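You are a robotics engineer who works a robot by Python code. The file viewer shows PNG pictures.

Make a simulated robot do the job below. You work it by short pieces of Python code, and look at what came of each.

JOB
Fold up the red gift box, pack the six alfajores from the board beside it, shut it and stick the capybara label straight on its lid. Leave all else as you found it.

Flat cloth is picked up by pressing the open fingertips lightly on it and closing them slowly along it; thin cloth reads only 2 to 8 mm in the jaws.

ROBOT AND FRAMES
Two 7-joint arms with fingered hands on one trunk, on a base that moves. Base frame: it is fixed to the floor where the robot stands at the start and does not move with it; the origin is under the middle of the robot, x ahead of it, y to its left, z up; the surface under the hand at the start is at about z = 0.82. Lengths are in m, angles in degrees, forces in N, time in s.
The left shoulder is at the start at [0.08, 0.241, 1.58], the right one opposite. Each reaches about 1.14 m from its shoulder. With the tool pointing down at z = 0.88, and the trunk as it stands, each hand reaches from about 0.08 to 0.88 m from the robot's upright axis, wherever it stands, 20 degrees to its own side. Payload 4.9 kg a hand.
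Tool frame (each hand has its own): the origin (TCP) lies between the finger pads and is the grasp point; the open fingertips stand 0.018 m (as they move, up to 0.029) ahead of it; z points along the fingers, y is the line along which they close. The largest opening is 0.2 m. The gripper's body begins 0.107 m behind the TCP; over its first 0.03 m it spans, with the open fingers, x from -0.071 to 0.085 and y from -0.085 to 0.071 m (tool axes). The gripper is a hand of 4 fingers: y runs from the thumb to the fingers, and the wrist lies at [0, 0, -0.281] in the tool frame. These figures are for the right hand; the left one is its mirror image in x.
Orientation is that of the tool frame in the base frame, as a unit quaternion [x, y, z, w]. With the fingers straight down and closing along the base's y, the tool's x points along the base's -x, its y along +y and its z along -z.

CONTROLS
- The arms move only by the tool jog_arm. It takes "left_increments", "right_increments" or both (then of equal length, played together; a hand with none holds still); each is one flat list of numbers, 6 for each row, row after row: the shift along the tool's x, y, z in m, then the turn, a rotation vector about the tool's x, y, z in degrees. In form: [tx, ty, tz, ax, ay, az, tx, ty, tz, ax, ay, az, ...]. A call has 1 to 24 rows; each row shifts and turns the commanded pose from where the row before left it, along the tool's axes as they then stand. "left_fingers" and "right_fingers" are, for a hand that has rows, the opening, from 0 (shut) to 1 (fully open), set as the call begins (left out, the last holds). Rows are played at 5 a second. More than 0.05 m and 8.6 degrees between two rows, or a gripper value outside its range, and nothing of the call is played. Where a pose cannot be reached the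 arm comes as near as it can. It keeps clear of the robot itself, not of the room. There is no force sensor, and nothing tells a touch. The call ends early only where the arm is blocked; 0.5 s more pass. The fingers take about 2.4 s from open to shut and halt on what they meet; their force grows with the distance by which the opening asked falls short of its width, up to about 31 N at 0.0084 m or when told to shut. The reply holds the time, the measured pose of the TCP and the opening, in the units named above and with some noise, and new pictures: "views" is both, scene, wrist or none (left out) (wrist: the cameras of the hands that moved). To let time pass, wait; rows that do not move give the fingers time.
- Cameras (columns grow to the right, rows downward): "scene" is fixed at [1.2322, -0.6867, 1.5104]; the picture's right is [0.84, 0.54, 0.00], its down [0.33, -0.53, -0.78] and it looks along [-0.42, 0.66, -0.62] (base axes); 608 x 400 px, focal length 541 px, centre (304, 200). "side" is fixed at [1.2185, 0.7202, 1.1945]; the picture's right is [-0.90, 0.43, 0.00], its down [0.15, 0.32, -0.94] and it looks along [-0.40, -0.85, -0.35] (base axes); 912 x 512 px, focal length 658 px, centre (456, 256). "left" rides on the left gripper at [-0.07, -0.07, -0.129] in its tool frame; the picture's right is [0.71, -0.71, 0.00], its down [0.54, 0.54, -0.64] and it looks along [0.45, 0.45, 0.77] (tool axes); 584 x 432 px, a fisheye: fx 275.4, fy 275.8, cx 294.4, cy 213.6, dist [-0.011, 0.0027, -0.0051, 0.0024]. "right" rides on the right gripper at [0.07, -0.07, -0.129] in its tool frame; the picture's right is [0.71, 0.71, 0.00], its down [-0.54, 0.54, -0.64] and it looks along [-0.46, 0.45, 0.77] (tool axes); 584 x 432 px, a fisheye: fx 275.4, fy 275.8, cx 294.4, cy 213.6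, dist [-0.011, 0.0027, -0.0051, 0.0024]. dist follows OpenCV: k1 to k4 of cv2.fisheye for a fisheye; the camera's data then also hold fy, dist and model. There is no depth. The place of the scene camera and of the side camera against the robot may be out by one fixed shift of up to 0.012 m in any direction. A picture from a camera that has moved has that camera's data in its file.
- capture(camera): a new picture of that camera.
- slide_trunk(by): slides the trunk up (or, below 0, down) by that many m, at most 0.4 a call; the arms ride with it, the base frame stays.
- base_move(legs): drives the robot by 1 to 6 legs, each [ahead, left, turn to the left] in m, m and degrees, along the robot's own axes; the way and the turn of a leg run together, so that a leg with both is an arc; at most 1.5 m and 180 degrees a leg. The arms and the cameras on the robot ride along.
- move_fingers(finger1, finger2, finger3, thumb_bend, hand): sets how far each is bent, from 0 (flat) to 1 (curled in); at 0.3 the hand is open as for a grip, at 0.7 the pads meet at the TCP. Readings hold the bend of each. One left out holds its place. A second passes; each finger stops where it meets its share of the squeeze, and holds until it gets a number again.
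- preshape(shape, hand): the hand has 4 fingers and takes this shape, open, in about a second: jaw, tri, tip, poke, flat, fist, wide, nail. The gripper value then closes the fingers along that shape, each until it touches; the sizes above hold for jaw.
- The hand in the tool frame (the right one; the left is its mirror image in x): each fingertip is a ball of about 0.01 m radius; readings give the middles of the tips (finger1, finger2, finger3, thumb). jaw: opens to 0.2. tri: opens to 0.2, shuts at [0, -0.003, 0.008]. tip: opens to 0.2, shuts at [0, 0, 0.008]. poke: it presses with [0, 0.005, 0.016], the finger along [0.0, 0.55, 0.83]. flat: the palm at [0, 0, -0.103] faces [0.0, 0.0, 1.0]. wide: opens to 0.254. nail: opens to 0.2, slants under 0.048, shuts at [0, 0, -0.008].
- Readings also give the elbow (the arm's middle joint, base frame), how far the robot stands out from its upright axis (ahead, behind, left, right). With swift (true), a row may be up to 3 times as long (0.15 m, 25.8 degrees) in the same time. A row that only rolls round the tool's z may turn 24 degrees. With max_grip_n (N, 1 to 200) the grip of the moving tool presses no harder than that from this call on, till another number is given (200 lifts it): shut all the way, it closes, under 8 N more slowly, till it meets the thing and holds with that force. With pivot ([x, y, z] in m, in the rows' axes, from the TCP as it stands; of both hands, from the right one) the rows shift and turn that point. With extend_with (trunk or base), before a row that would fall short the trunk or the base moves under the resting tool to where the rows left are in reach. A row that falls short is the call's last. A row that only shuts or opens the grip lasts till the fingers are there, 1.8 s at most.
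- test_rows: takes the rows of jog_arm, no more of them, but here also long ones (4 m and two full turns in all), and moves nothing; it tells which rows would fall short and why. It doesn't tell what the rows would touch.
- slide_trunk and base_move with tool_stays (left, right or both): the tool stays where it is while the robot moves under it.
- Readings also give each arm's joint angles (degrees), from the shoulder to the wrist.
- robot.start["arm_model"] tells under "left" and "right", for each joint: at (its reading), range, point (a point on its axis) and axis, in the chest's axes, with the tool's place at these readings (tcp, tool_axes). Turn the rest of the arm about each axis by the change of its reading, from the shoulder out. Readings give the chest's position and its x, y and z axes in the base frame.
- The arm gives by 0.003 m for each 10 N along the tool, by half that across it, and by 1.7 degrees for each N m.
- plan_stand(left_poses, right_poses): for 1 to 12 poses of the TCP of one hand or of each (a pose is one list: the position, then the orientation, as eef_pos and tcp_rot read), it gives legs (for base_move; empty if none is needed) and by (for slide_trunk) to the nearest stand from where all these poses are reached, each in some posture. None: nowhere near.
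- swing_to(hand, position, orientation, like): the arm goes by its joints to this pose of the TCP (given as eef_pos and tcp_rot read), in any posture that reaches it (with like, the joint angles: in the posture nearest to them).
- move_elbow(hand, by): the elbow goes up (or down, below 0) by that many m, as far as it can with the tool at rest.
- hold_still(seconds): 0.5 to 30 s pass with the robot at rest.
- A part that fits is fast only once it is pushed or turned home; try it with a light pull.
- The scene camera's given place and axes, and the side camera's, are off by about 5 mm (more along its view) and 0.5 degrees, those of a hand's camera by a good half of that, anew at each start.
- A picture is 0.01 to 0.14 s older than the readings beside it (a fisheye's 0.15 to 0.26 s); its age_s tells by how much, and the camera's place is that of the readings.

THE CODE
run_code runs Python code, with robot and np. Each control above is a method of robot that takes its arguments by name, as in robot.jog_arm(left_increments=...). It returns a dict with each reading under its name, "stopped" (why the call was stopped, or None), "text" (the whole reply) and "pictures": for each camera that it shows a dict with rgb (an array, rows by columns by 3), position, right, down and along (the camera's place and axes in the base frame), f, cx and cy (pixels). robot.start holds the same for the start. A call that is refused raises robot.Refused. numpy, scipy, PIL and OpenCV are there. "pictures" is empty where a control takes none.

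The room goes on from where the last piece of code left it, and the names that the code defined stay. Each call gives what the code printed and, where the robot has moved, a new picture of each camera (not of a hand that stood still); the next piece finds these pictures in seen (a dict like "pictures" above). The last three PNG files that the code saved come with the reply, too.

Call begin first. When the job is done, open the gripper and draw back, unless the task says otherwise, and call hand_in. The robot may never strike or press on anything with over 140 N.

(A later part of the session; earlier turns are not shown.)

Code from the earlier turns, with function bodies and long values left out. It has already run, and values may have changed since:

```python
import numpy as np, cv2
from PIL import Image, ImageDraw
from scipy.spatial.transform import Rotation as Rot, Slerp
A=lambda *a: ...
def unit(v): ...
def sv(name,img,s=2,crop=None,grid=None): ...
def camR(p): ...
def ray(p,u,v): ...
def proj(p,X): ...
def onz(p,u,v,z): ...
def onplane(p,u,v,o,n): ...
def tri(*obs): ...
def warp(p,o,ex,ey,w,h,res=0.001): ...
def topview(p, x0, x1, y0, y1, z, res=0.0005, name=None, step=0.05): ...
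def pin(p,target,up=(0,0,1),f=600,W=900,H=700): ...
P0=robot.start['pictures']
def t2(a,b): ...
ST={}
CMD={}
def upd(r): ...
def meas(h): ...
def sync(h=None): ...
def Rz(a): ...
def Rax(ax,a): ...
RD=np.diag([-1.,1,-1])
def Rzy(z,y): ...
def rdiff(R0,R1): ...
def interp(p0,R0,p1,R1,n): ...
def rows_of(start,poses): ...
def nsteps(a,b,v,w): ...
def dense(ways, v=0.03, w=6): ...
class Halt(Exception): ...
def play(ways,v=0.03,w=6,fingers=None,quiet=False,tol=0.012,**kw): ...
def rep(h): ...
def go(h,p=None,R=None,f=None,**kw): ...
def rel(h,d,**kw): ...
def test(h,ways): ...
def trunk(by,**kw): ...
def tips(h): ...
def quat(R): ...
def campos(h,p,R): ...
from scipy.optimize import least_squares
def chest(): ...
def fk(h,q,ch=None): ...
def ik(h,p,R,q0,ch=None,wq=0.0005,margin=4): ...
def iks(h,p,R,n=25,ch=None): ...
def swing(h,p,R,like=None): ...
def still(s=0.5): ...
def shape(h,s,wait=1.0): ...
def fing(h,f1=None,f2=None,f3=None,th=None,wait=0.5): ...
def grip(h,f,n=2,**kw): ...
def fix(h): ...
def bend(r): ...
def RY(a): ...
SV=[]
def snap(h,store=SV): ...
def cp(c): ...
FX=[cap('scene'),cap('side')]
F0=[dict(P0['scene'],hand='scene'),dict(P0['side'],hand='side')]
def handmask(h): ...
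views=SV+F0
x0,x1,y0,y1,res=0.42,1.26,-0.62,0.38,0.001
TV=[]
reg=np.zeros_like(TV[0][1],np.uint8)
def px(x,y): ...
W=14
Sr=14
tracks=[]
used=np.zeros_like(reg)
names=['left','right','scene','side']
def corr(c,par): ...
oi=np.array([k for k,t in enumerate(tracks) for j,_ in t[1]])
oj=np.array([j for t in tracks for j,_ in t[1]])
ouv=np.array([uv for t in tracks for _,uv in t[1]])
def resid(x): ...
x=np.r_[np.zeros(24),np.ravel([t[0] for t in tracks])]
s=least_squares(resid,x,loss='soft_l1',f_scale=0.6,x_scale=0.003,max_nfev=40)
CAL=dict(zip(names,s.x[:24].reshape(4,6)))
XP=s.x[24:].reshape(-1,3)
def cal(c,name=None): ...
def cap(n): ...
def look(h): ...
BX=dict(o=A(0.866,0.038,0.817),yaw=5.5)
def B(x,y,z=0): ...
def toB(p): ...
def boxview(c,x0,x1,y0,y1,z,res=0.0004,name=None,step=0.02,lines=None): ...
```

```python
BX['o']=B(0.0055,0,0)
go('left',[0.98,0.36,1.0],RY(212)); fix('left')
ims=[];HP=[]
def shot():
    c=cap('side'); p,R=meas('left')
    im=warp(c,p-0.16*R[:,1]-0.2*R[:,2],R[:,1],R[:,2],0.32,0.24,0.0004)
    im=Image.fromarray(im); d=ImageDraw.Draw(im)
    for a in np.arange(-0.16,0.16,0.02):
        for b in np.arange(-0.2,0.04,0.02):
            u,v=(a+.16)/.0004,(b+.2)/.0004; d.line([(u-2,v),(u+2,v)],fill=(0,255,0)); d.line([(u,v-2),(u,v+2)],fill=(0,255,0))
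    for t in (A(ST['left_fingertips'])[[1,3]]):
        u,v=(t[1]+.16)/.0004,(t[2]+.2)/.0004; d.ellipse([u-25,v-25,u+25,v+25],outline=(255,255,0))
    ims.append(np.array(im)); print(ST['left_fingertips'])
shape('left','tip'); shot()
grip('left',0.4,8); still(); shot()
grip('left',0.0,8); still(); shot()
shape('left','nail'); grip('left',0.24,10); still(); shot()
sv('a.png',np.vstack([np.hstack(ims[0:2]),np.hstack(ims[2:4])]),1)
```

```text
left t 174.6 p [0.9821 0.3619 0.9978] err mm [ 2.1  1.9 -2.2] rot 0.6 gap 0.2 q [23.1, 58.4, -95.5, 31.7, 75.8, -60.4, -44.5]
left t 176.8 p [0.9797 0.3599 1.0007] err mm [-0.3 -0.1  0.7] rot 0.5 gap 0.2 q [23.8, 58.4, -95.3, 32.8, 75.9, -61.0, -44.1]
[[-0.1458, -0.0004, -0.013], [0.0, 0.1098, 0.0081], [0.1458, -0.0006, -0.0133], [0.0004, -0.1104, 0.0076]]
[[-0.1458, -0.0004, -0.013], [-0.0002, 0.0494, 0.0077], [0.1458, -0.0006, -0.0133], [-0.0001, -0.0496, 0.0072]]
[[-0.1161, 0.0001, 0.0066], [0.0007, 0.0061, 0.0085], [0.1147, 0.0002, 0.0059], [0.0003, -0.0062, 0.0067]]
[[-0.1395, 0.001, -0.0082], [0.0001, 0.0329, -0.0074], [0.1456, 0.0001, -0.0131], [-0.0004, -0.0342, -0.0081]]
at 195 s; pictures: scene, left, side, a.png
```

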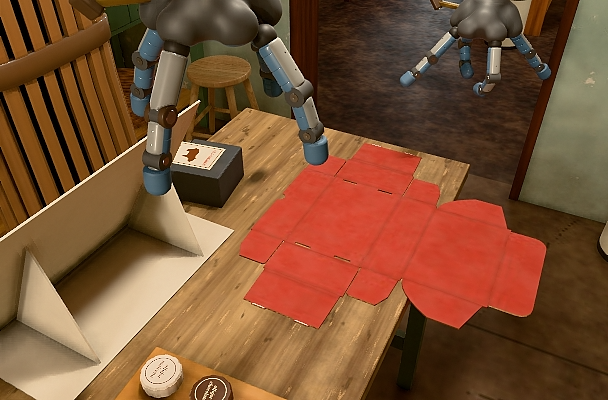

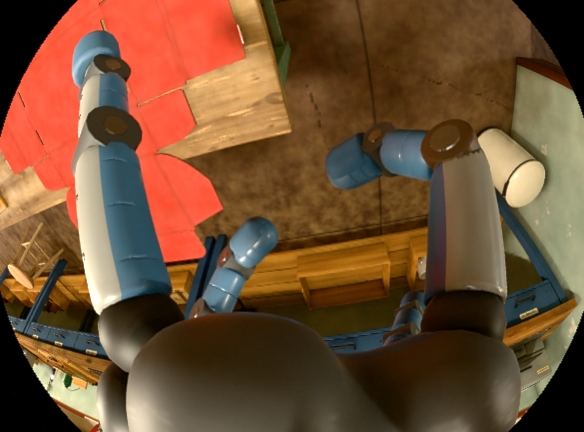

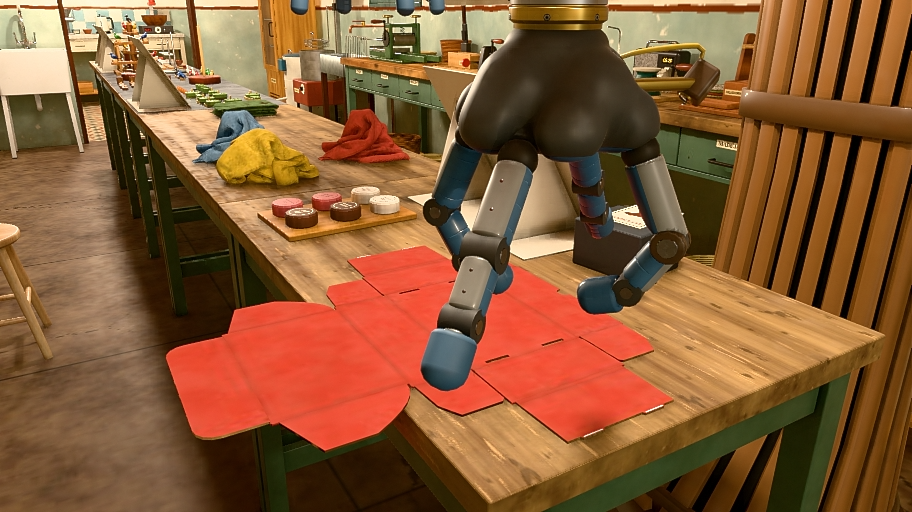

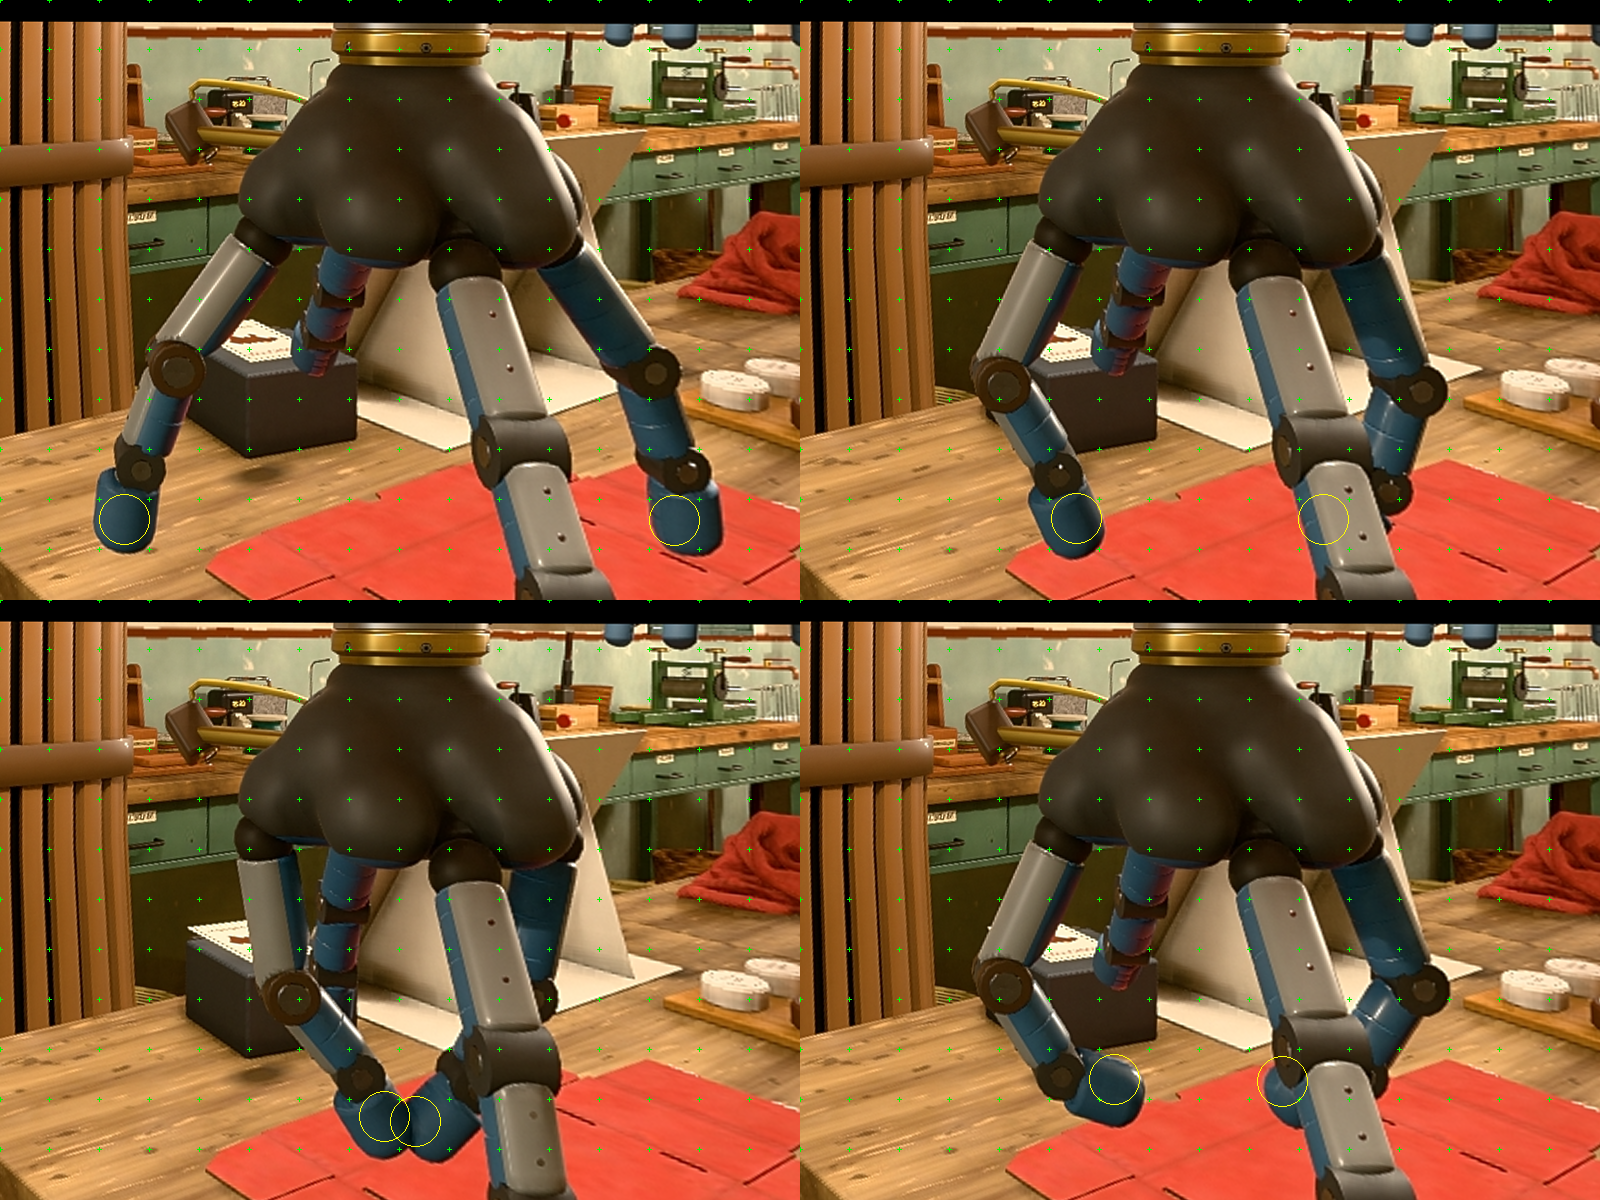

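```python
open('/workdir/lib4.py','w').write('''
ZH=0.0015
def mir(P): return [(x,-y) for x,y in P]
def sym(P): return P+mir(P)[::-1]
_ef=[(-.0765,.113),(-.0765,.178),(-.081,.182),(-.128,.182),(-.141,.157),(-.144,.113)]
_eb=[(-x,y) for x,y in _ef]
_so=[(-.0745,.1145),(.0745,.1145),(.0745,.189),(-.0745,.189)]
_sr=[(-.0715,.189),(.0715,.189),(.0715,.195),(-.0715,.195)]
_si=[(-.0715,.195),(.0715,.195),(.0685,.266),(-.0685,.266)]
_du=[(.150,.104),(.153,.118),(.165,.135),(.185,.152),(.212,.168),(.263,.168),(.285,.104)]
PAN={ # name: parent, hinge point, axis, polygon
'base':(None,None,None,sym([(-.0745,.1145),(.0745,.1145)])),
'F':('base',(-.0745,0),(0,1,0),sym([(-.0745,.113),(-.147,.113)])),
'K':('base',(.0745,0),(0,-1,0),sym([(.0745,.113),(.147,.113)])),
'FL':('F',(0,.113),(1,0,0),_ef),'FR':('F',(0,-.113),(-1,0,0),mir(_ef)),
'KL':('K',(0,.113),(1,0,0),_eb),'KR':('K',(0,-.113),(-1,0,0),mir(_eb)),
'L':('base',(0,.1145),(1,0,0),_so),'R':('base',(0,-.1145),(-1,0,0),mir(_so)),
'Lr':('L',(0,.189),(1,0,0),_sr),'Rr':('R',(0,-.189),(-1,0,0),mir(_sr)),
'Li':('Lr',(0,.195),(1,0,0),_si),'Ri':('Rr',(0,-.195),(-1,0,0),mir(_si)),
'lid':('K',(.147,0),(0,-1,0),sym([(.147,.104),(.292,.104)])),
'DL':('lid',(0,.104),(1,0,0),_du),'DR':('lid',(0,-.104),(-1,0,0),mir(_du)),
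'T':('lid',(.292,0),(0,-1,0),sym([(.292,.1),(.340,.1),(.353,.094),(.358,.082)])),
}
ANG={k:0. for k in PAN}
def panT(ang=None,bx=None):
    ang=dict(ANG,**(ang or {})); bx=bx or BX; T={}
    for k,(par,hp,ax,P) in PAN.items():
        if par is None: T[k]=(Rz(bx['yaw']),A(bx['o'])); continue
        R,t=T[par]; Q=Rax(ax,ang[k]); p=A(hp[0],hp[1],ZH)
        T[k]=(R@Q,t+R@(p-Q@p))
    return T
def panels(ang=None,bx=None):
    T=panT(ang,bx); return {k:np.array([(x,y,ZH) for x,y in PAN[k][3]])@T[k][0].T+T[k][1] for k in PAN}
def ppt(k,x,y,dz=0,ang=None):
    R,t=panT(ang)[k]; return R@A(x,y,ZH+dz)+t
def overlay(c,name=None,s=2,crop=None,ang=None,pts=None,lines=True,grid=None):
    x0,y0=(crop[0],crop[1]) if crop else (0,0)
    im=sv('/tmp/o.png',c['rgb'],s,crop,grid); d=ImageDraw.Draw(im)
    if lines:
      for k,P in panels(ang).items():
        Q=np.concatenate([np.linspace(P[i],P[(i+1)%len(P)],9) for i in range(len(P))])
        uv=(proj(c,Q)-[x0,y0]+.5)*s
        d.line([tuple(p) for p in uv],fill=(0,255,255))
    for p in (pts if pts is not None else []):
        u,v=(proj(c,p)-[x0,y0]+.5)*s; d.ellipse([u-3,v-3,u+3,v+3],outline=(255,255,0))
    if name: im.save(name)
    return im
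def finger_chain(r,z):
    # planar joints (r,z) from base to tip
    b=A(0.053,-0.112)
    if z>0.003: th=np.radians(np.interp(r,[0.01,0.05,0.11],[-35,-25,5]))
    elif r>0.11: th=np.radians(np.interp(r,[0.11,0.146],[5,45]))
    else: th=np.radians(np.interp(z,[-0.057,-0.035,-0.008,0.003],[-140,-110,-70,-45]))
    t=A(r,z); dip=t-0.021*A(np.sin(th),np.cos(th)); v=dip-b; L=min(np.linalg.norm(v),0.1109)
    a=np.arctan2(v[0],v[1])+np.arccos((0.07**2+L*L-0.041**2)/(2*0.07*L))
    return [b,b+0.07*A(np.sin(a),np.cos(a)),dip,t]
def handpts(h,p=None,R=None,tp=None):
    # spheres (centre, radius)
    if p is None: p,R=meas(h)
    tp=A(ST[h+'_fingertips']) if tp is None else A(tp)
    sx=1 if h=='right' else -1; dirs=[A(sx,0,0),A(0,1,0),A(-sx,0,0),A(0,-1,0)]; S=[]
    for d,t in zip(dirs,tp):
        ch=[d*r+A(0,0,z) for r,z in finger_chain(t@d,t[2])]
        for a,b,n,rad in [(ch[0],ch[1],6,.012),(ch[1],ch[2],4,.011),(ch[2],ch[3],3,.0105)]:
            S+=[(a+(b-a)*(i+1)/n,rad) for i in range(n)]
    for a in np.arange(0,360,45): S.append((A(.046*np.cos(np.radians(a)),.046*np.sin(np.radians(a)),-.125),.026))
    S+=[(A(0,0,-.15),.05),(A(0,0,-.2),.04),(A(0,0,-.24),.045),(A(0,0,-.281),.055),(A(.075*sx,-.075,-.142),.022)]
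    return np.array([R@c+p for c,r in S]),np.array([r for c,r in S])
def tipset(h,rs):
    sx=1 if h=='right' else -1; dirs=[A(sx,0,0),A(0,1,0),A(-sx,0,0),A(0,-1,0)]
    return np.array([d*(r[0] if hasattr(r,'__len__') else r)+A(0,0,r[1] if hasattr(r,'__len__') else .008) for d,r in zip(dirs,rs)])
def polydist(X,P):
    n=unit(np.cross(P[1]-P[0],P[2]-P[0])); e=unit(P[1]-P[0]); f=np.cross(n,e)
    P2=np.c_[(P-P[0])@e,(P-P[0])@f]; X2=np.c_[(X-P[0])@e,(X-P[0])@f]; hh=(X-P[0])@n
    cont=(P2*1000).astype(np.float32)
    dd=np.array([max(0,-cv2.pointPolygonTest(cont,(float(a*1000),float(b*1000)),True)) for a,b in X2])/1000
    return np.hypot(dd,hh)
OBS={'card':np.array([[.667,-.11,1.09],[.705,-.535,1.09],[.551,-.541,.82],[.514,-.125,.82]]),
     'strut':np.array([[.71,-.2,.82],[.64,-.205,1.03],[.52,-.215,.82]]),
     'strut2':np.array([[.73,-.455,.82],[.66,-.46,1.03],[.54,-.47,.82]]),
     'block':np.array([[.638,-.065,.895],[.608,.048,.895],[.47,.012,.895],[.50,-.10,.895]])}
def clear(h,p=None,R=None,tp=None,ang=None,lim=0.012,other=True):
    X,r=handpts(h,p,R,tp); out={}
    for k,P in list(panels(ang).items())+list(OBS.items()):
        d=polydist(X,P)-r
        if d.min()<(lim if k in PAN else 0.03): out[k]=(round(float(d.min()*1000),1),int(d.argmin()))
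    z=X[:,2]-r-BX['o'][2]
    if z.min()<lim: out['table']=(round(float(z.min()*1000),1),int(z.argmin()))
    if other is not False:
        Y,s=handpts('left' if h=='right' else 'right') if other is True else other
        d=np.linalg.norm(X[:,None]-Y[None],axis=-1)-r[:,None]-s[None]
        if d.min()<0.05: out['hand']=round(float(d.min()*1000),1)
    return out
def tipsB(h): return np.array([toB(t) for t in tips(h)])*1000
def RB(yaw=0,tilt=0,az=0):
    # tool down with yaw (box axes); then the wrist is leant by tilt toward azimuth az
    return Rz(BX['yaw'])@Rax([-np.sin(np.radians(az)),np.cos(np.radians(az)),0],tilt)@Rz(yaw)@RD
''')
exec(open('/workdir/lib4.py').read())
shape('left','jaw'); grip('left',0.3,10)
go('left',B(-0.24,0.19,0.17),RB(180)); 
go('left',B(-0.24,0.19,0.035),RB(180)); fix('left')
print(clear('left'))
for i in range(14):
    rel('left',[0,0,-0.0015],quiet=True); still(0.5)
    e=(meas('left')[0]-CMD['left'][0])*1000
    print('%.4f %.4f'%(CMD['left'][0][2],meas('left')[0][2]),e.round(1),np.round(tips('left')[:,2]-0.01,4),A(ST['left_fingertips'])[:,2])
    if e[2]>2.5 or A(ST['left_fingertips'])[:,2].mean()<0.0065: break
rel('left',[0,0,0.03])
```

```text
left t 206.0 p [0.6118 0.2011 0.9886] err mm [-2.6 -3.5  1.6] rot 0.5 gap 0.0588 q [58.3, 57.3, -134.9, 108.1, 40.5, -66.2, -15.4]
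left t 207.5 p [0.6124 0.2018 0.8538] err mm [-2.  -2.8  1.8] rot 0.5 gap 0.0588 q [54.0, 47.2, -137.1, 85.9, 38.1, -53.9, -20.8]
left t 209.4 p [0.6145 0.2052 0.8551] err mm [0.1 0.6 3.1] rot 0.6 gap 0.0588 q [53.6, 47.6, -137.0, 85.7, 38.7, -54.2, -21.5]
{}
0.8505 0.8521 [-0.6 -0.1  1.6] [0.8345 0.8345 0.8338 0.8338] [0.0079 0.0074 0.008  0.0085]
0.8490 0.8531 [0.4 1.3 4.1] [0.8355 0.8355 0.8348 0.8348] [0.0079 0.0074 0.008  0.0085]
left t 211.9 p [0.6151 0.2067 0.8805] err mm [0.7 2.1 1.5] rot 0.5 gap 0.0588 q [54.8, 49.7, -137.0, 90.4, 38.8, -56.6, -20.3]
at 212 s; pictures: scene, left, side
```

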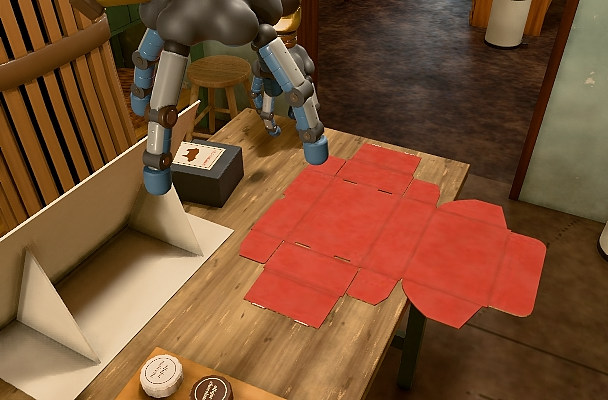

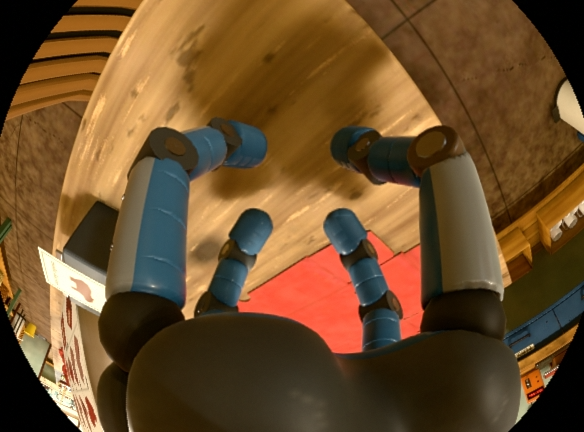

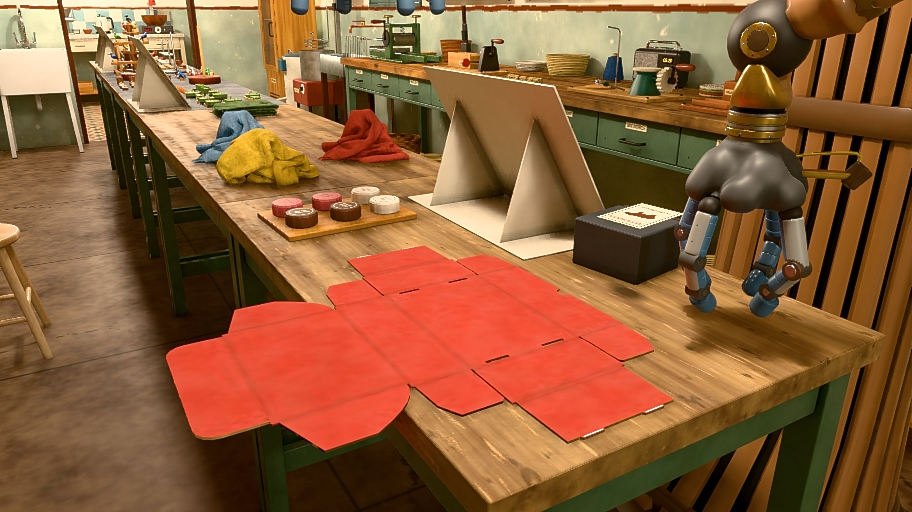

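```python
E=[]
for i in range(24):
    d=[[0,0,.003],[0,0,-.003],[.003,0,0],[-.003,0,0],[0,.003,0],[0,-.003,0]][i%6]
    rel('left',d,quiet=True); still(0.5)
    p,R=meas('left'); q=ST['left_joint angles']
    E.append(np.r_[(p-CMD['left'][0])*1000,np.degrees(Rot.from_matrix(R@CMD['left'][1].T).as_rotvec()),(fk('left',q)[0]-CMD['left'][0])*1000])
    print(A(d)*1000,E[-1].round(1))
print(np.mean(E,0),np.std(E,0))
```

```text
[0. 0. 3.] [ 1.2  2.2  2.   0.2  0.5 -0.2 -1.3  2.5  5.8]
[ 0.  0. -3.] [ 1.1  2.1  2.6  0.2  0.5 -0.2 -1.   2.1  5.4]
[3. 0. 0.] [ 0.5  0.7  3.5  0.2  0.5 -0.2 -1.9  1.6  5.8]
[-3.  0.  0.] [ 1.   0.6  1.5  0.2  0.5 -0.2 -1.9  0.6  5.1]
[0. 3. 0.] [ 1.   2.9  0.5  0.2  0.5 -0.2 -2.1  0.9  4.9]
[ 0. -3.  0.] [-0.3  1.1  1.3  0.2  0.5 -0.2 -2.4  1.1  4.7]
[0. 0. 3.] [-0.4  2.2  1.1  0.2  0.5 -0.2 -2.6  0.9  4.4]
[ 0.  0. -3.] [ 1.5  0.9  1.7  0.2  0.5 -0.2 -2.4  1.1  4.7]
[3. 0. 0.] [-0.1  1.   1.6  0.2  0.5 -0.2 -2.6  0.3  5.5]
[-3.  0.  0.] [ 1.2 -0.6  2.6  0.2  0.5 -0.2 -0.1  0.1  5.9]
[0. 3. 0.] [-0.9 -0.6  2.3  0.2  0.5 -0.2 -1.8  0.3  6.1]
[ 0. -3.  0.] [-0.2  1.8  3.3  0.2  0.5 -0.2 -2.6 -0.4  6.4]
[0. 0. 3.] [ 0.2  0.8  1.9  0.2  0.5 -0.2 -2.7 -1.2  6.1]
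[ 0.  0. -3.] [ 1.5  0.9  2.1  0.2  0.5 -0.2 -1.8  0.3  6.7]
[3. 0. 0.] [-0.3  0.8  1.9  0.2  0.5 -0.2 -2.3  0.5  5.5]
[-3.  0.  0.] [ 0.   0.1  3.   0.2  0.5 -0.2 -2.2 -0.6  6. ]
[0. 3. 0.] [-0.3 -0.1  3.8  0.2  0.5 -0.2 -1.4  0.8  5.7]
[ 0. -3.  0.] [ 0.9  0.9  1.9  0.2  0.5 -0.2 -1.8  1.2  6.3]
[0. 0. 3.] [ 1.   1.   3.3  0.2  0.5 -0.2 -0.7  1.2  6. ]
[ 0.  0. -3.] [ 1.3  0.5  1.4  0.2  0.5 -0.2 -1.6  1.4  5.1]
[3. 0. 0.] [ 0.1  1.6  0.8  0.2  0.5 -0.2 -2.   1.4  5.1]
[-3.  0.  0.] [ 1.1  0.5  3.2  0.2  0.5 -0.2 -2.3  0.7  5.5]
[0. 3. 0.] [ 0.9  2.   1.8  0.2  0.5 -0.2 -1.3  0.5  5.3]
[ 0. -3.  0.] [ 1.3  0.6  2.1  0.2  0.5 -0.2 -1.1  0.2  6. ]
[ 0.5853  0.9464  2.1333  0.2069  0.4688 -0.2272 -1.8118  0.7316  5.5867] [0.7077 0.8629 0.8572 0.     0.     0.     0.6483 0.8035 0.5729]
at 237 s; pictures: scene, side
```

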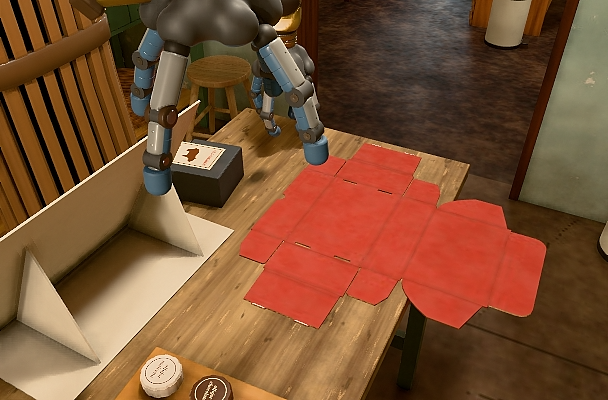

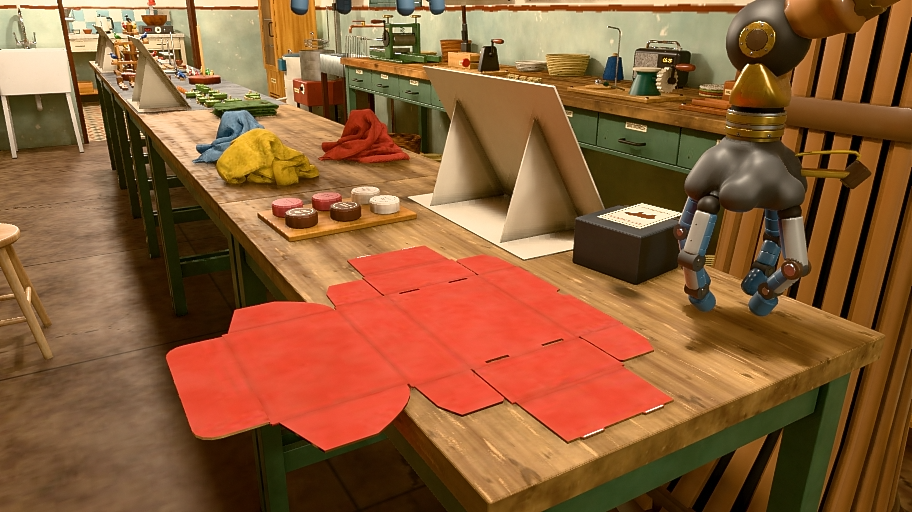

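```python
def fix(h,n=8,amp=0.003,verbose=True):
    hs=[h] if isinstance(h,str) else list(h)
    tg={k:CMD[k] for k in hs}; E={k:[] for k in hs}
    for i in range(n):
        s=1 if i%2==0 else -1
        d=A([[1,0,.5],[0,1,.5],[1,1,0],[1,-1,0]][(i//2)%4])*amp*s
        Q=Rax([[0,0,1],[1,0,1],[0,1,1],[0,0,1]][(i//2)%4],1.0*s)
        play({k:[(tg[k][0]+d,Q@tg[k][1])] for k in hs},quiet=True); still(0.5)
        for k in hs:
            p,R=meas(k); E[k].append(np.r_[p-CMD[k][0],Rot.from_matrix(R@CMD[k][1].T).as_rotvec()])
    for k in hs:
        e=np.mean(E[k],0); CMD[k]=(CMD[k][0]+e[:3],Rot.from_rotvec(e[3:]).as_matrix()@CMD[k][1])
        if verbose: print('fix',k,(e[:3]*1000).round(1),np.degrees(e[3:]).round(2),'sd',(np.std(E[k],0)[:3]*1000).round(1),np.degrees(np.std(E[k],0)[3:]).round(2))
    play({k:[tg[k]] for k in hs},quiet=True)
fix(['left','right'],12)
fix(['left','right'],8)
go('left',B(-0.24,0.19,0.026),RB(180))
for i in range(14):
    rel('left',[0,0,-0.001],quiet=True); still(0.5)
    e=(meas('left')[0]-CMD['left'][0])*1000
    print('tipbottom cmd %.4f'%(CMD['left'][0][2]-0.018),e.round(1),A(ST['left_fingertips'])[:,2],np.linalg.norm(A(ST['left_fingertips'])[:,:2],axis=1))
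    if e[2]>3.5 or A(ST['left_fingertips'])[:,2].mean()<0.006: break
rel('left',[0,0,0.03])
```

```text
fix left [0.4 0.7 2.7] [ 0.26  0.19 -0.26] sd [0.8 0.7 0.9] [0.16 0.11 0.14]
fix right [ 1.5  4.8 -1.3] [-0.04  0.14  0.23] sd [0.9 1.  0.6] [0.14 0.12 0.13]
fix left [-1.2  0.3  0.8] [-0.05 -0.15  0.03] sd [0.8 0.7 0.7] [0.07 0.16 0.1 ]
fix right [ 0.4 -0.9  0.2] [-0.02 -0.1  -0.07] sd [0.6 0.8 0.7] [0.2  0.13 0.15]
left t 263.1 p [0.616  0.2044 0.8425] err mm [ 1.6 -0.2 -0.5] rot 0.3 gap 0.0588 q [53.5, 46.5, -136.9, 83.7, 38.4, -52.7, -22.0]
tipbottom cmd 0.8240 [ 1.  -0.6 -0.4] [0.0079 0.0074 0.008  0.0085] [0.0406 0.0398 0.0392 0.0398]
tipbottom cmd 0.8230 [-0.2 -0.5  0.4] [0.0079 0.0074 0.008  0.0085] [0.0406 0.0398 0.0392 0.0398]
tipbottom cmd 0.8220 [ 1.2  0.5 -0.7] [0.0079 0.0074 0.008  0.0085] [0.0406 0.0398 0.0392 0.0398]
tipbottom cmd 0.8210 [1.2 0.5 0.1] [0.0079 0.0075 0.008  0.0086] [0.0406 0.0402 0.0403 0.0396]
tipbottom cmd 0.8200 [0.9 0.4 1.5] [0.0079 0.0081 0.008  0.008 ] [0.0406 0.0387 0.0403 0.0399]
tipbottom cmd 0.8190 [1.1 0.5 2.7] [0.0079 0.0081 0.0077 0.0084] [0.0406 0.0387 0.0391 0.0392]
tipbottom cmd 0.8180 [1.3 0.4 3.6] [0.0079 0.008  0.0077 0.0079] [0.0406 0.0403 0.0391 0.0394]
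left t 271.4 p [0.6133 0.2072 0.8653] err mm [-1.1  2.6 -0.7] rot 0.1 gap 0.0615 q [54.8, 48.4, -137.2, 88.2, 38.0, -55.1, -20.5]
at 271 s; pictures: scene, right, left, side
```

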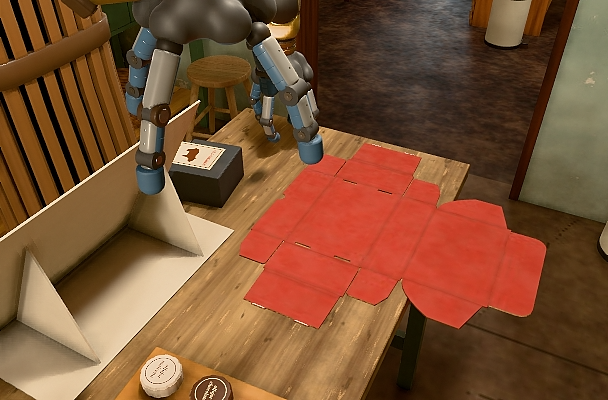

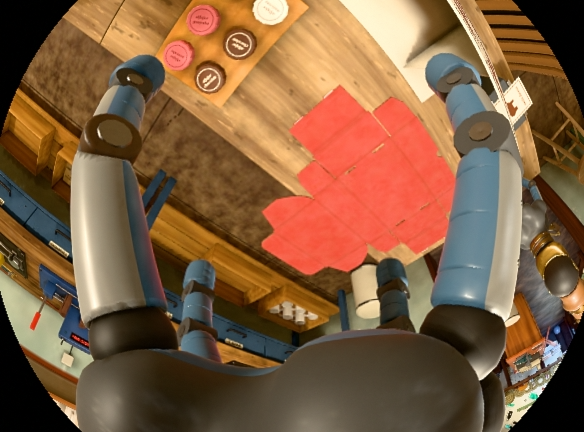

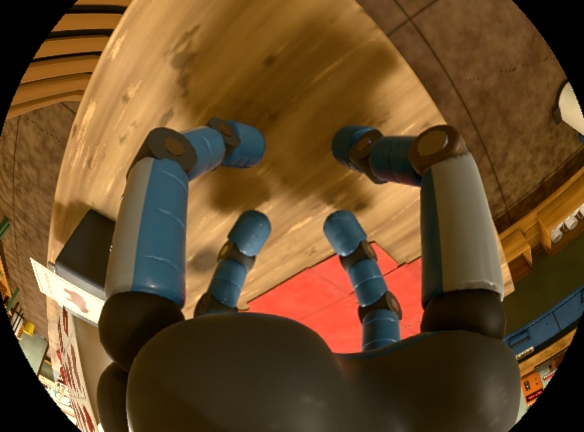

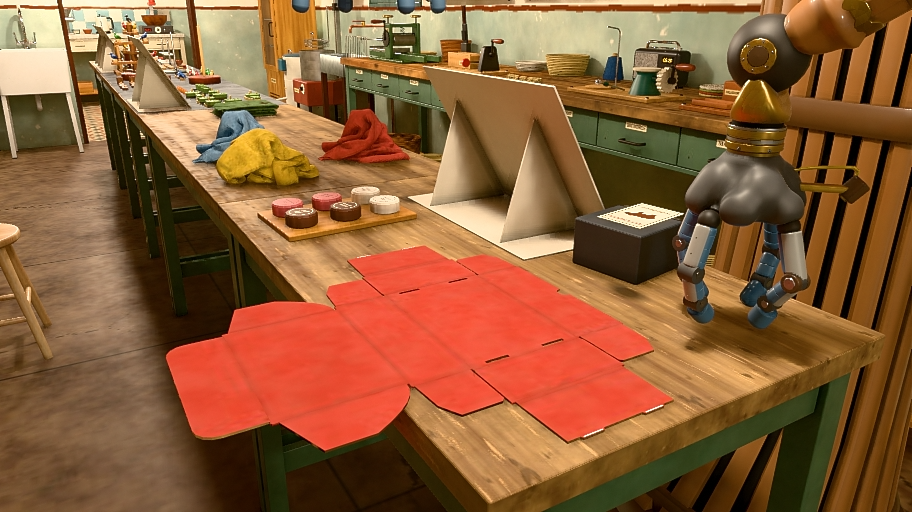

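```python
def at(P,R,t): return A(P)-R@A(t)
go('left',B(-0.15,0.22,0.2),RB(200))
go('left',B(-0.12,0.2,0.2),RB(270))
shape('left','nail'); grip('left',0.24,12); still()
fing('left',f2=0.1,wait=1.5); fing('left',f1=1.0,wait=2.5)
print(ST['left_shape'],ST['left_bend'],ST['left_fingertips'])
grip('right',0.06,12); still(); print(ST['right_fingertips'])
RH=RB(45,35,-90)
tR=A(ST['right_fingertips']); low=(tR@RH.T)[:,2].argsort()[:2]; tH=tR[low].mean(0); print(low,tH)
pH=at(B(0.0,-0.06,0.0145),RH,tH)
print(clear('right',pH,RH,other=False),clear('right',pH,RH,other=False,ang={'F':115}))
tL=A(ST['left_fingertips'])[3]
RL=RB(270,2,180)
for a,rad in [(0,0.09),(20,0.06),(45,0.055),(90,0.055),(115,0.055)]:
    P=ppt('F',-0.0745-rad,0.065,-0.013,ang={'F':a}) if a else B(-0.165,0.065,0.013)
    print(a,toB(P),clear('left',at(P,RL,tL),RL,ang={'F':a},other=handpts('right',pH,RH)))
```

```text
left t 273.1 p [0.6993 0.242  1.0138] err mm [-1.8 -1.1 -3.2] rot 0.2 gap 0.06 q [58.7, 56.7, -123.8, 101.2, 47.7, -69.4, -9.3]
left t 275.8 p [0.7346 0.2266 1.017 ] err mm [1.7 0.5 0. ] rot 0.3 gap 0.06 q [63.4, 39.9, -108.8, 96.9, 37.5, -83.4, 45.7]
fingers [0.92, 0.08, 0.0, 0.52] [[0.0226, -0.0005, -0.0388], [0.0, 0.1389, -0.0093], [0.1438, 0.0002, -0.0112], [-0.0005, -0.0335, -0.0077]]
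[[0.015, -0.0003, 0.008], [0.0009, 0.0168, 0.0079], [-0.0154, -0.0001, 0.0082], [0.0005, -0.0154, 0.0082]]
[3 0] [ 0.0077 -0.0079  0.0081]
{'base': (2.5, 51), 'table': (4.0, 51)} {'base': (2.5, 51), 'F': (1.6, 19), 'FR': (-2.6, 3), 'table': (4.0, 51)}
0 [-0.165  0.065  0.013] {'base': (8.6, 25), 'F': (10.9, 51), 'table': (2.5, 51)}
20 [-0.1353  0.065   0.0098] {'base': (5.4, 25), 'F': (2.5, 51), 'FL': (11.2, 35), 'table': (-0.7, 51)}
45 [-0.1226  0.065   0.0312] {'F': (2.5, 51)}
90 [-0.0875  0.065   0.0565] {'F': (2.5, 51)}
115 [-0.063   0.065   0.0568] {'F': (2.5, 51)}
at 296 s; pictures: scene, right, left, side
```

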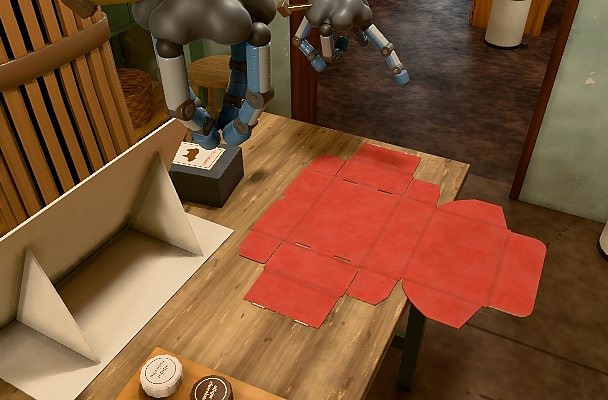

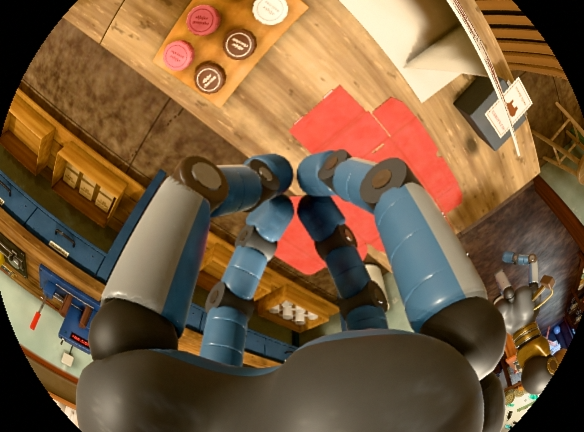

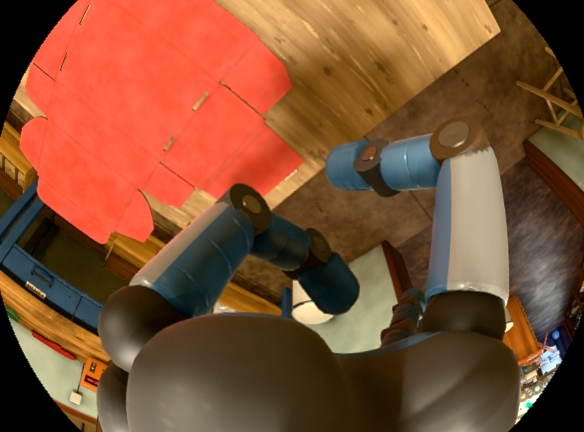

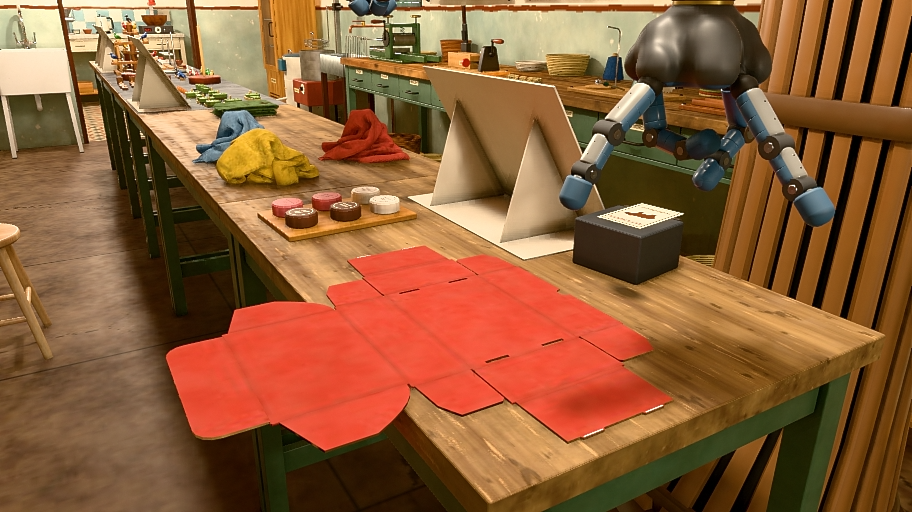

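```python
fing('left',f1=1.0,wait=1.5); print(ST['left_fingertips'])
def press(h,d=(0,0,-1),step=0.001,nmax=14,lag=0.003,verbose=True):
    d=unit(d); L=[]
    for i in range(nmax):
        rel(h,d*step,quiet=True); still(0.5)
        L.append((CMD[h][0]-meas(h)[0])@d)
        if len(L)>=2 and np.mean(L[-2:])>lag-step/2: break
    if verbose: print(h,'lags',np.round(np.array(L)*1000,1),'tips',tipsB(h).round(1).tolist())
    return L
pH=at(B(0.02,-0.055,0.0145+0.008),RH,tH)
test('right',[(pH+[0,0,0.12],RH),(pH,RH)])
go('right',pH+[0,0,0.1],RH); print(ST['right_elbow'])
fix(['left','right'],6)
go('right',pH,RH); print(ST['right_elbow'])
press('right')
```

```text
[[0.0261, -0.0005, -0.0576], [0.0, 0.1389, -0.0093], [0.1445, -0.0002, -0.0118], [-0.0005, -0.0335, -0.0077]]
right hand would fall short: row 2 (row 2: the arm is stretched; short by 0.027 m and 0.0 degrees; the last pose is in reach with the trunk moved by -0.15 m; with extend_with the robot looks for a place from which the rows are in reach)
right fingertips at the last pose, as now bent (base frame): [[0.886, -0.015, 0.839], [0.883, 0.003, 0.852], [0.906, 0.005, 0.852], [0.907, -0.014, 0.839]]
right t 301.3 p [ 0.8955 -0.0058  0.9515] err mm [-0.7  4.1 -1. ] rot 0.2 gap 0.0117 q [31.4, 45.9, -97.9, 51.7, 97.2, -46.4, -127.5]
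[0.6161, -0.3604, 1.4195]
fix left [ 1.1  1.7 -1.5] [-0.06  0.05 -0.1 ] sd [0.6 0.6 0.7] [0.18 0.09 0.17]
fix right [ 0.1  0.2 -0.3] [ 0.    0.04 -0.01] sd [0.6 0.6 0.6] [0.11 0.11 0.1 ]
STOP None
time: 311.5
left_eef_pos: [0.731, 0.2255, 1.0179]
left_tcp_rot: [0.672, 0.741, -0.001, -0.001]
left_finger_gap: 0.0501
left_shape: fingers
left_bend: [1.0, 0.08, 0.0, 0.52]
left_fingertips: [[0.0261, -0.0005, -0.0576], [0.0, 0.1389, -0.0093], [0.1445, -0.0002, -0.0118], [-0.0005, -0.0335, -0.0077]]
left_joint angles: [63.6, 39.9, -109.1, 97.5, 37.5, -83.8, 45.9]
left_elbow: [0.4024, 0.4698, 1.3767]
right_eef_pos: [0.8964, -0.0098, 0.875]
right_tcp_rot: [-0.407, 0.862, 0.285, 0.099]
right_finger_gap: 0.0117
right_shape: jaw
right_bend: [0.68, 0.68, 0.68, 0.68]
right_fingertips: [[0.015, -0.0003
right t 311.5 p [ 0.8964 -0.0098  0.875 ] err mm [ 0.2  0.1 22.5] rot 0.4 gap 0.0117 q [4.8, 42.3, -73.9, 10.9, 110.8, -50.4, -157.6]
Traceback (most recent call last):
  File "code22", line 15, in <module>
    go('right',pH,RH); print(ST['right_elbow'])
    ~~^^^^^^^^^^^^^^^
Halt
at 312 s; pictures: scene, right, side
```

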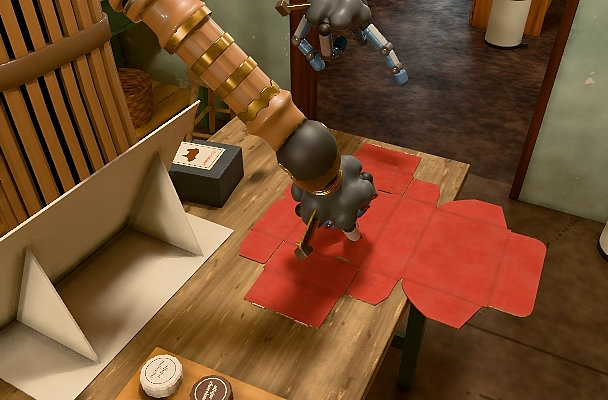

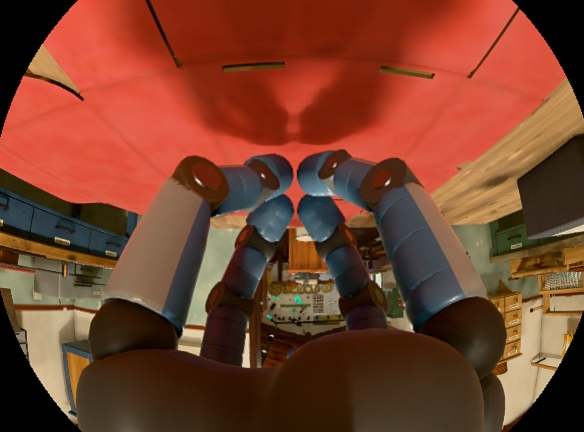

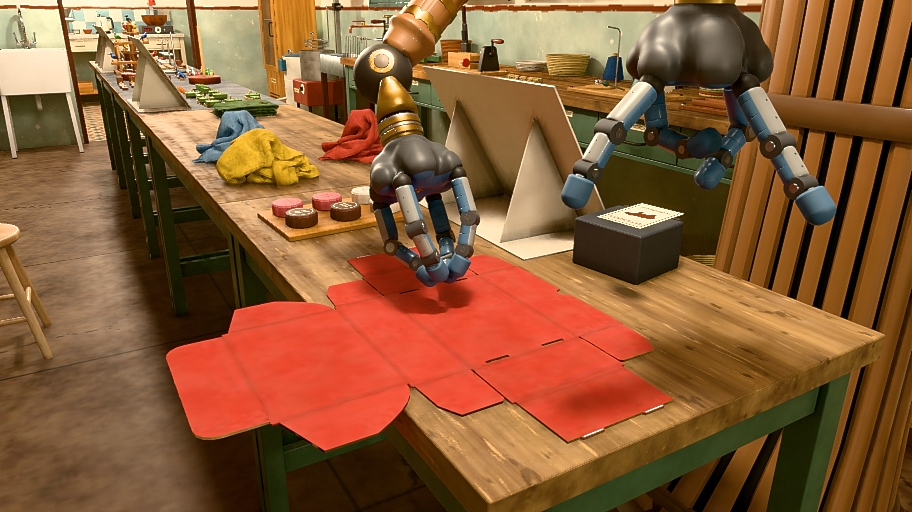

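```python
sync('right')
go('right',CMD['right'][0]+[0,0,0.15],RH,tol=0.04)
sync('right')
trunk(-0.04)
r=upd(robot.base_move(legs=[[0.10,-0.02,0]],tool_stays='both')); print(r['stopped'],ST['robot x, y, heading']); sync(); rep('left'); rep('right'); print(ST['left_elbow'],ST['right_elbow'])
```

```text
right t 313.6 p [ 0.8948 -0.011   1.0274] err mm [-1.6 -1.2  2.4] rot 0.6 gap 0.0117 q [39.4, 51.2, -102.6, 68.2, 90.5, -48.0, -113.8]
trunk [-0.708, 0.132] None
None [0.3142, -0.0383, 5.6]
left t 317.9 p [0.7311 0.2274 0.9769] err mm [0. 0. 0.] rot 0.0 gap 0.0501 q [79.4, 42.6, -126.0, 109.9, 33.5, -83.0, 50.4]
right t 317.9 p [ 0.8946 -0.0093  0.9865] err mm [0. 0. 0.] rot 0.0 gap 0.0117 q [50.0, 50.4, -114.0, 85.9, 78.1, -43.7, -99.1]
[0.4249, 0.4927, 1.3462] [0.6807, -0.4715, 1.3897]
at 318 s; pictures: scene, right, left, side
```

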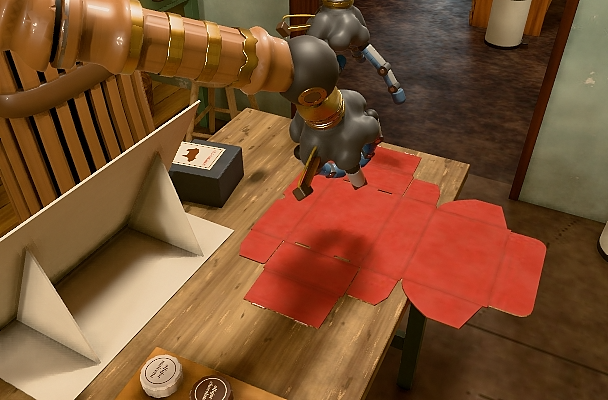

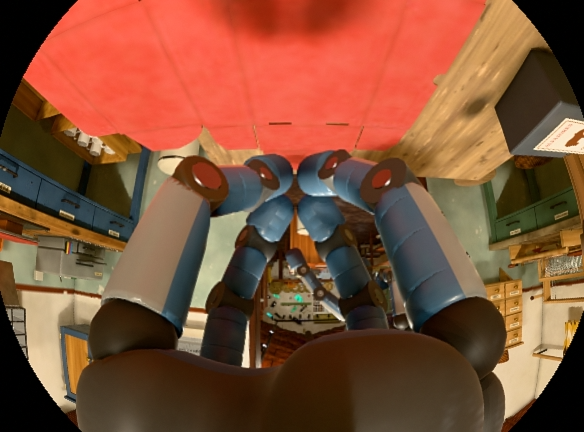

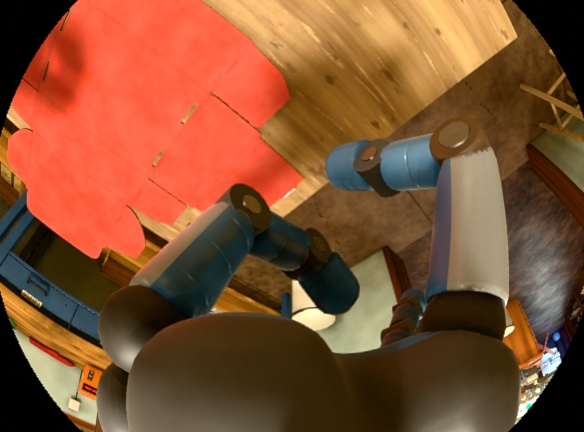

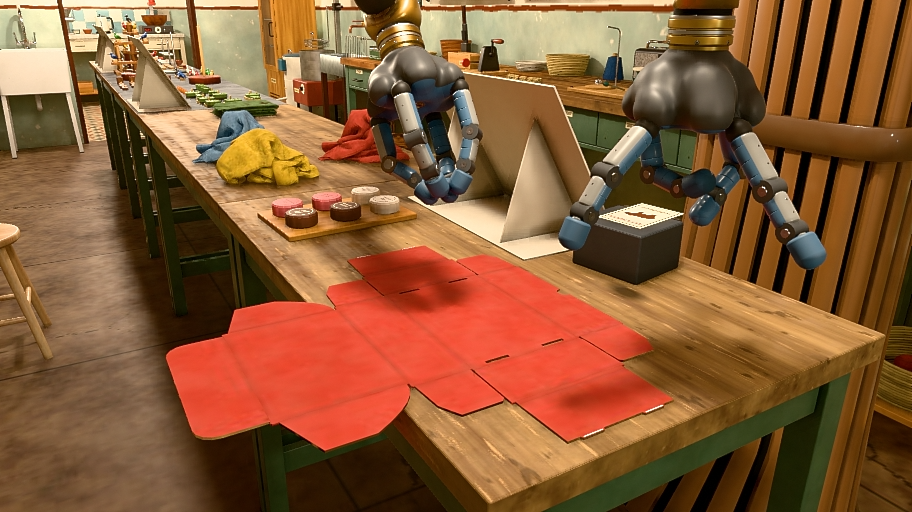

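```python
def armclear(h,p=None,R=None):
    q=A(ST[h+'_joint angles']); e=0
    if p is not None: q,e=ik(h,p,R,q,margin=1)
    _,_,pts=fk(h,q); X=np.r_[np.linspace(pts[1],pts[3],10),np.linspace(pts[3],pts[5],12)]
    return dict(q=q.round(0).tolist(),e=round(e,4),card=round(float((polydist(X,OBS['card'])-0.065).min()),3),elbow=pts[3].round(2).tolist())
def ok(h,ways):
    w=[(A(p),R) for p,R in ways]
    r=robot.test_rows(**{h+'_increments':rows_of(CMD[h],w)})
    good=r['text'].startswith('every row is in reach')
    if not good: print(r['text']); raise Halt()
fix(['left','right'],10)
print(armclear('right',pH,RH)); ok('right',[(pH,RH)])
go('right',pH,RH); print(armclear('right'))
press('right')
c=cap('left'); overlay(c,'a.png',2)
```

```text
fix left [-0.3 -1.7  0.8] [0.1  0.05 0.1 ] sd [0.4 0.7 0.5] [0.09 0.08 0.23]
fix right [ 0.4  0.3 -0.3] [0.02 0.08 0.02] sd [0.5 0.5 0.6] [0.1  0.11 0.15]
{'q': [39.0, 38.0, -105.0, 58.0, 89.0, -41.0, -125.0], 'e': np.float64(0.0), 'card': 0.093, 'elbow': [0.66, -0.38, 1.33]}
right t 332.7 p [ 0.8973 -0.0104  0.8523] err mm [ 1.1 -0.5 -0.2] rot 0.2 gap 0.0117 q [40.1, 39.4, -107.1, 59.2, 89.5, -39.5, -123.7]
{'q': [40.0, 39.0, -107.0, 59.0, 90.0, -40.0, -124.0], 'e': 0, 'card': 0.094, 'elbow': [0.66, -0.39, 1.34]}
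right lags [-1.4 -0.7 -0.6  0.2  0.1  1.3  1.8  3.3] tips [[11.0, -55.0, 18.0], [8.8, -37.0, 30.7], [32.3, -37.1, 30.3], [31.9, -54.5, 18.7]]
at 341 s; pictures: scene, right, side, o.png, a.png
```

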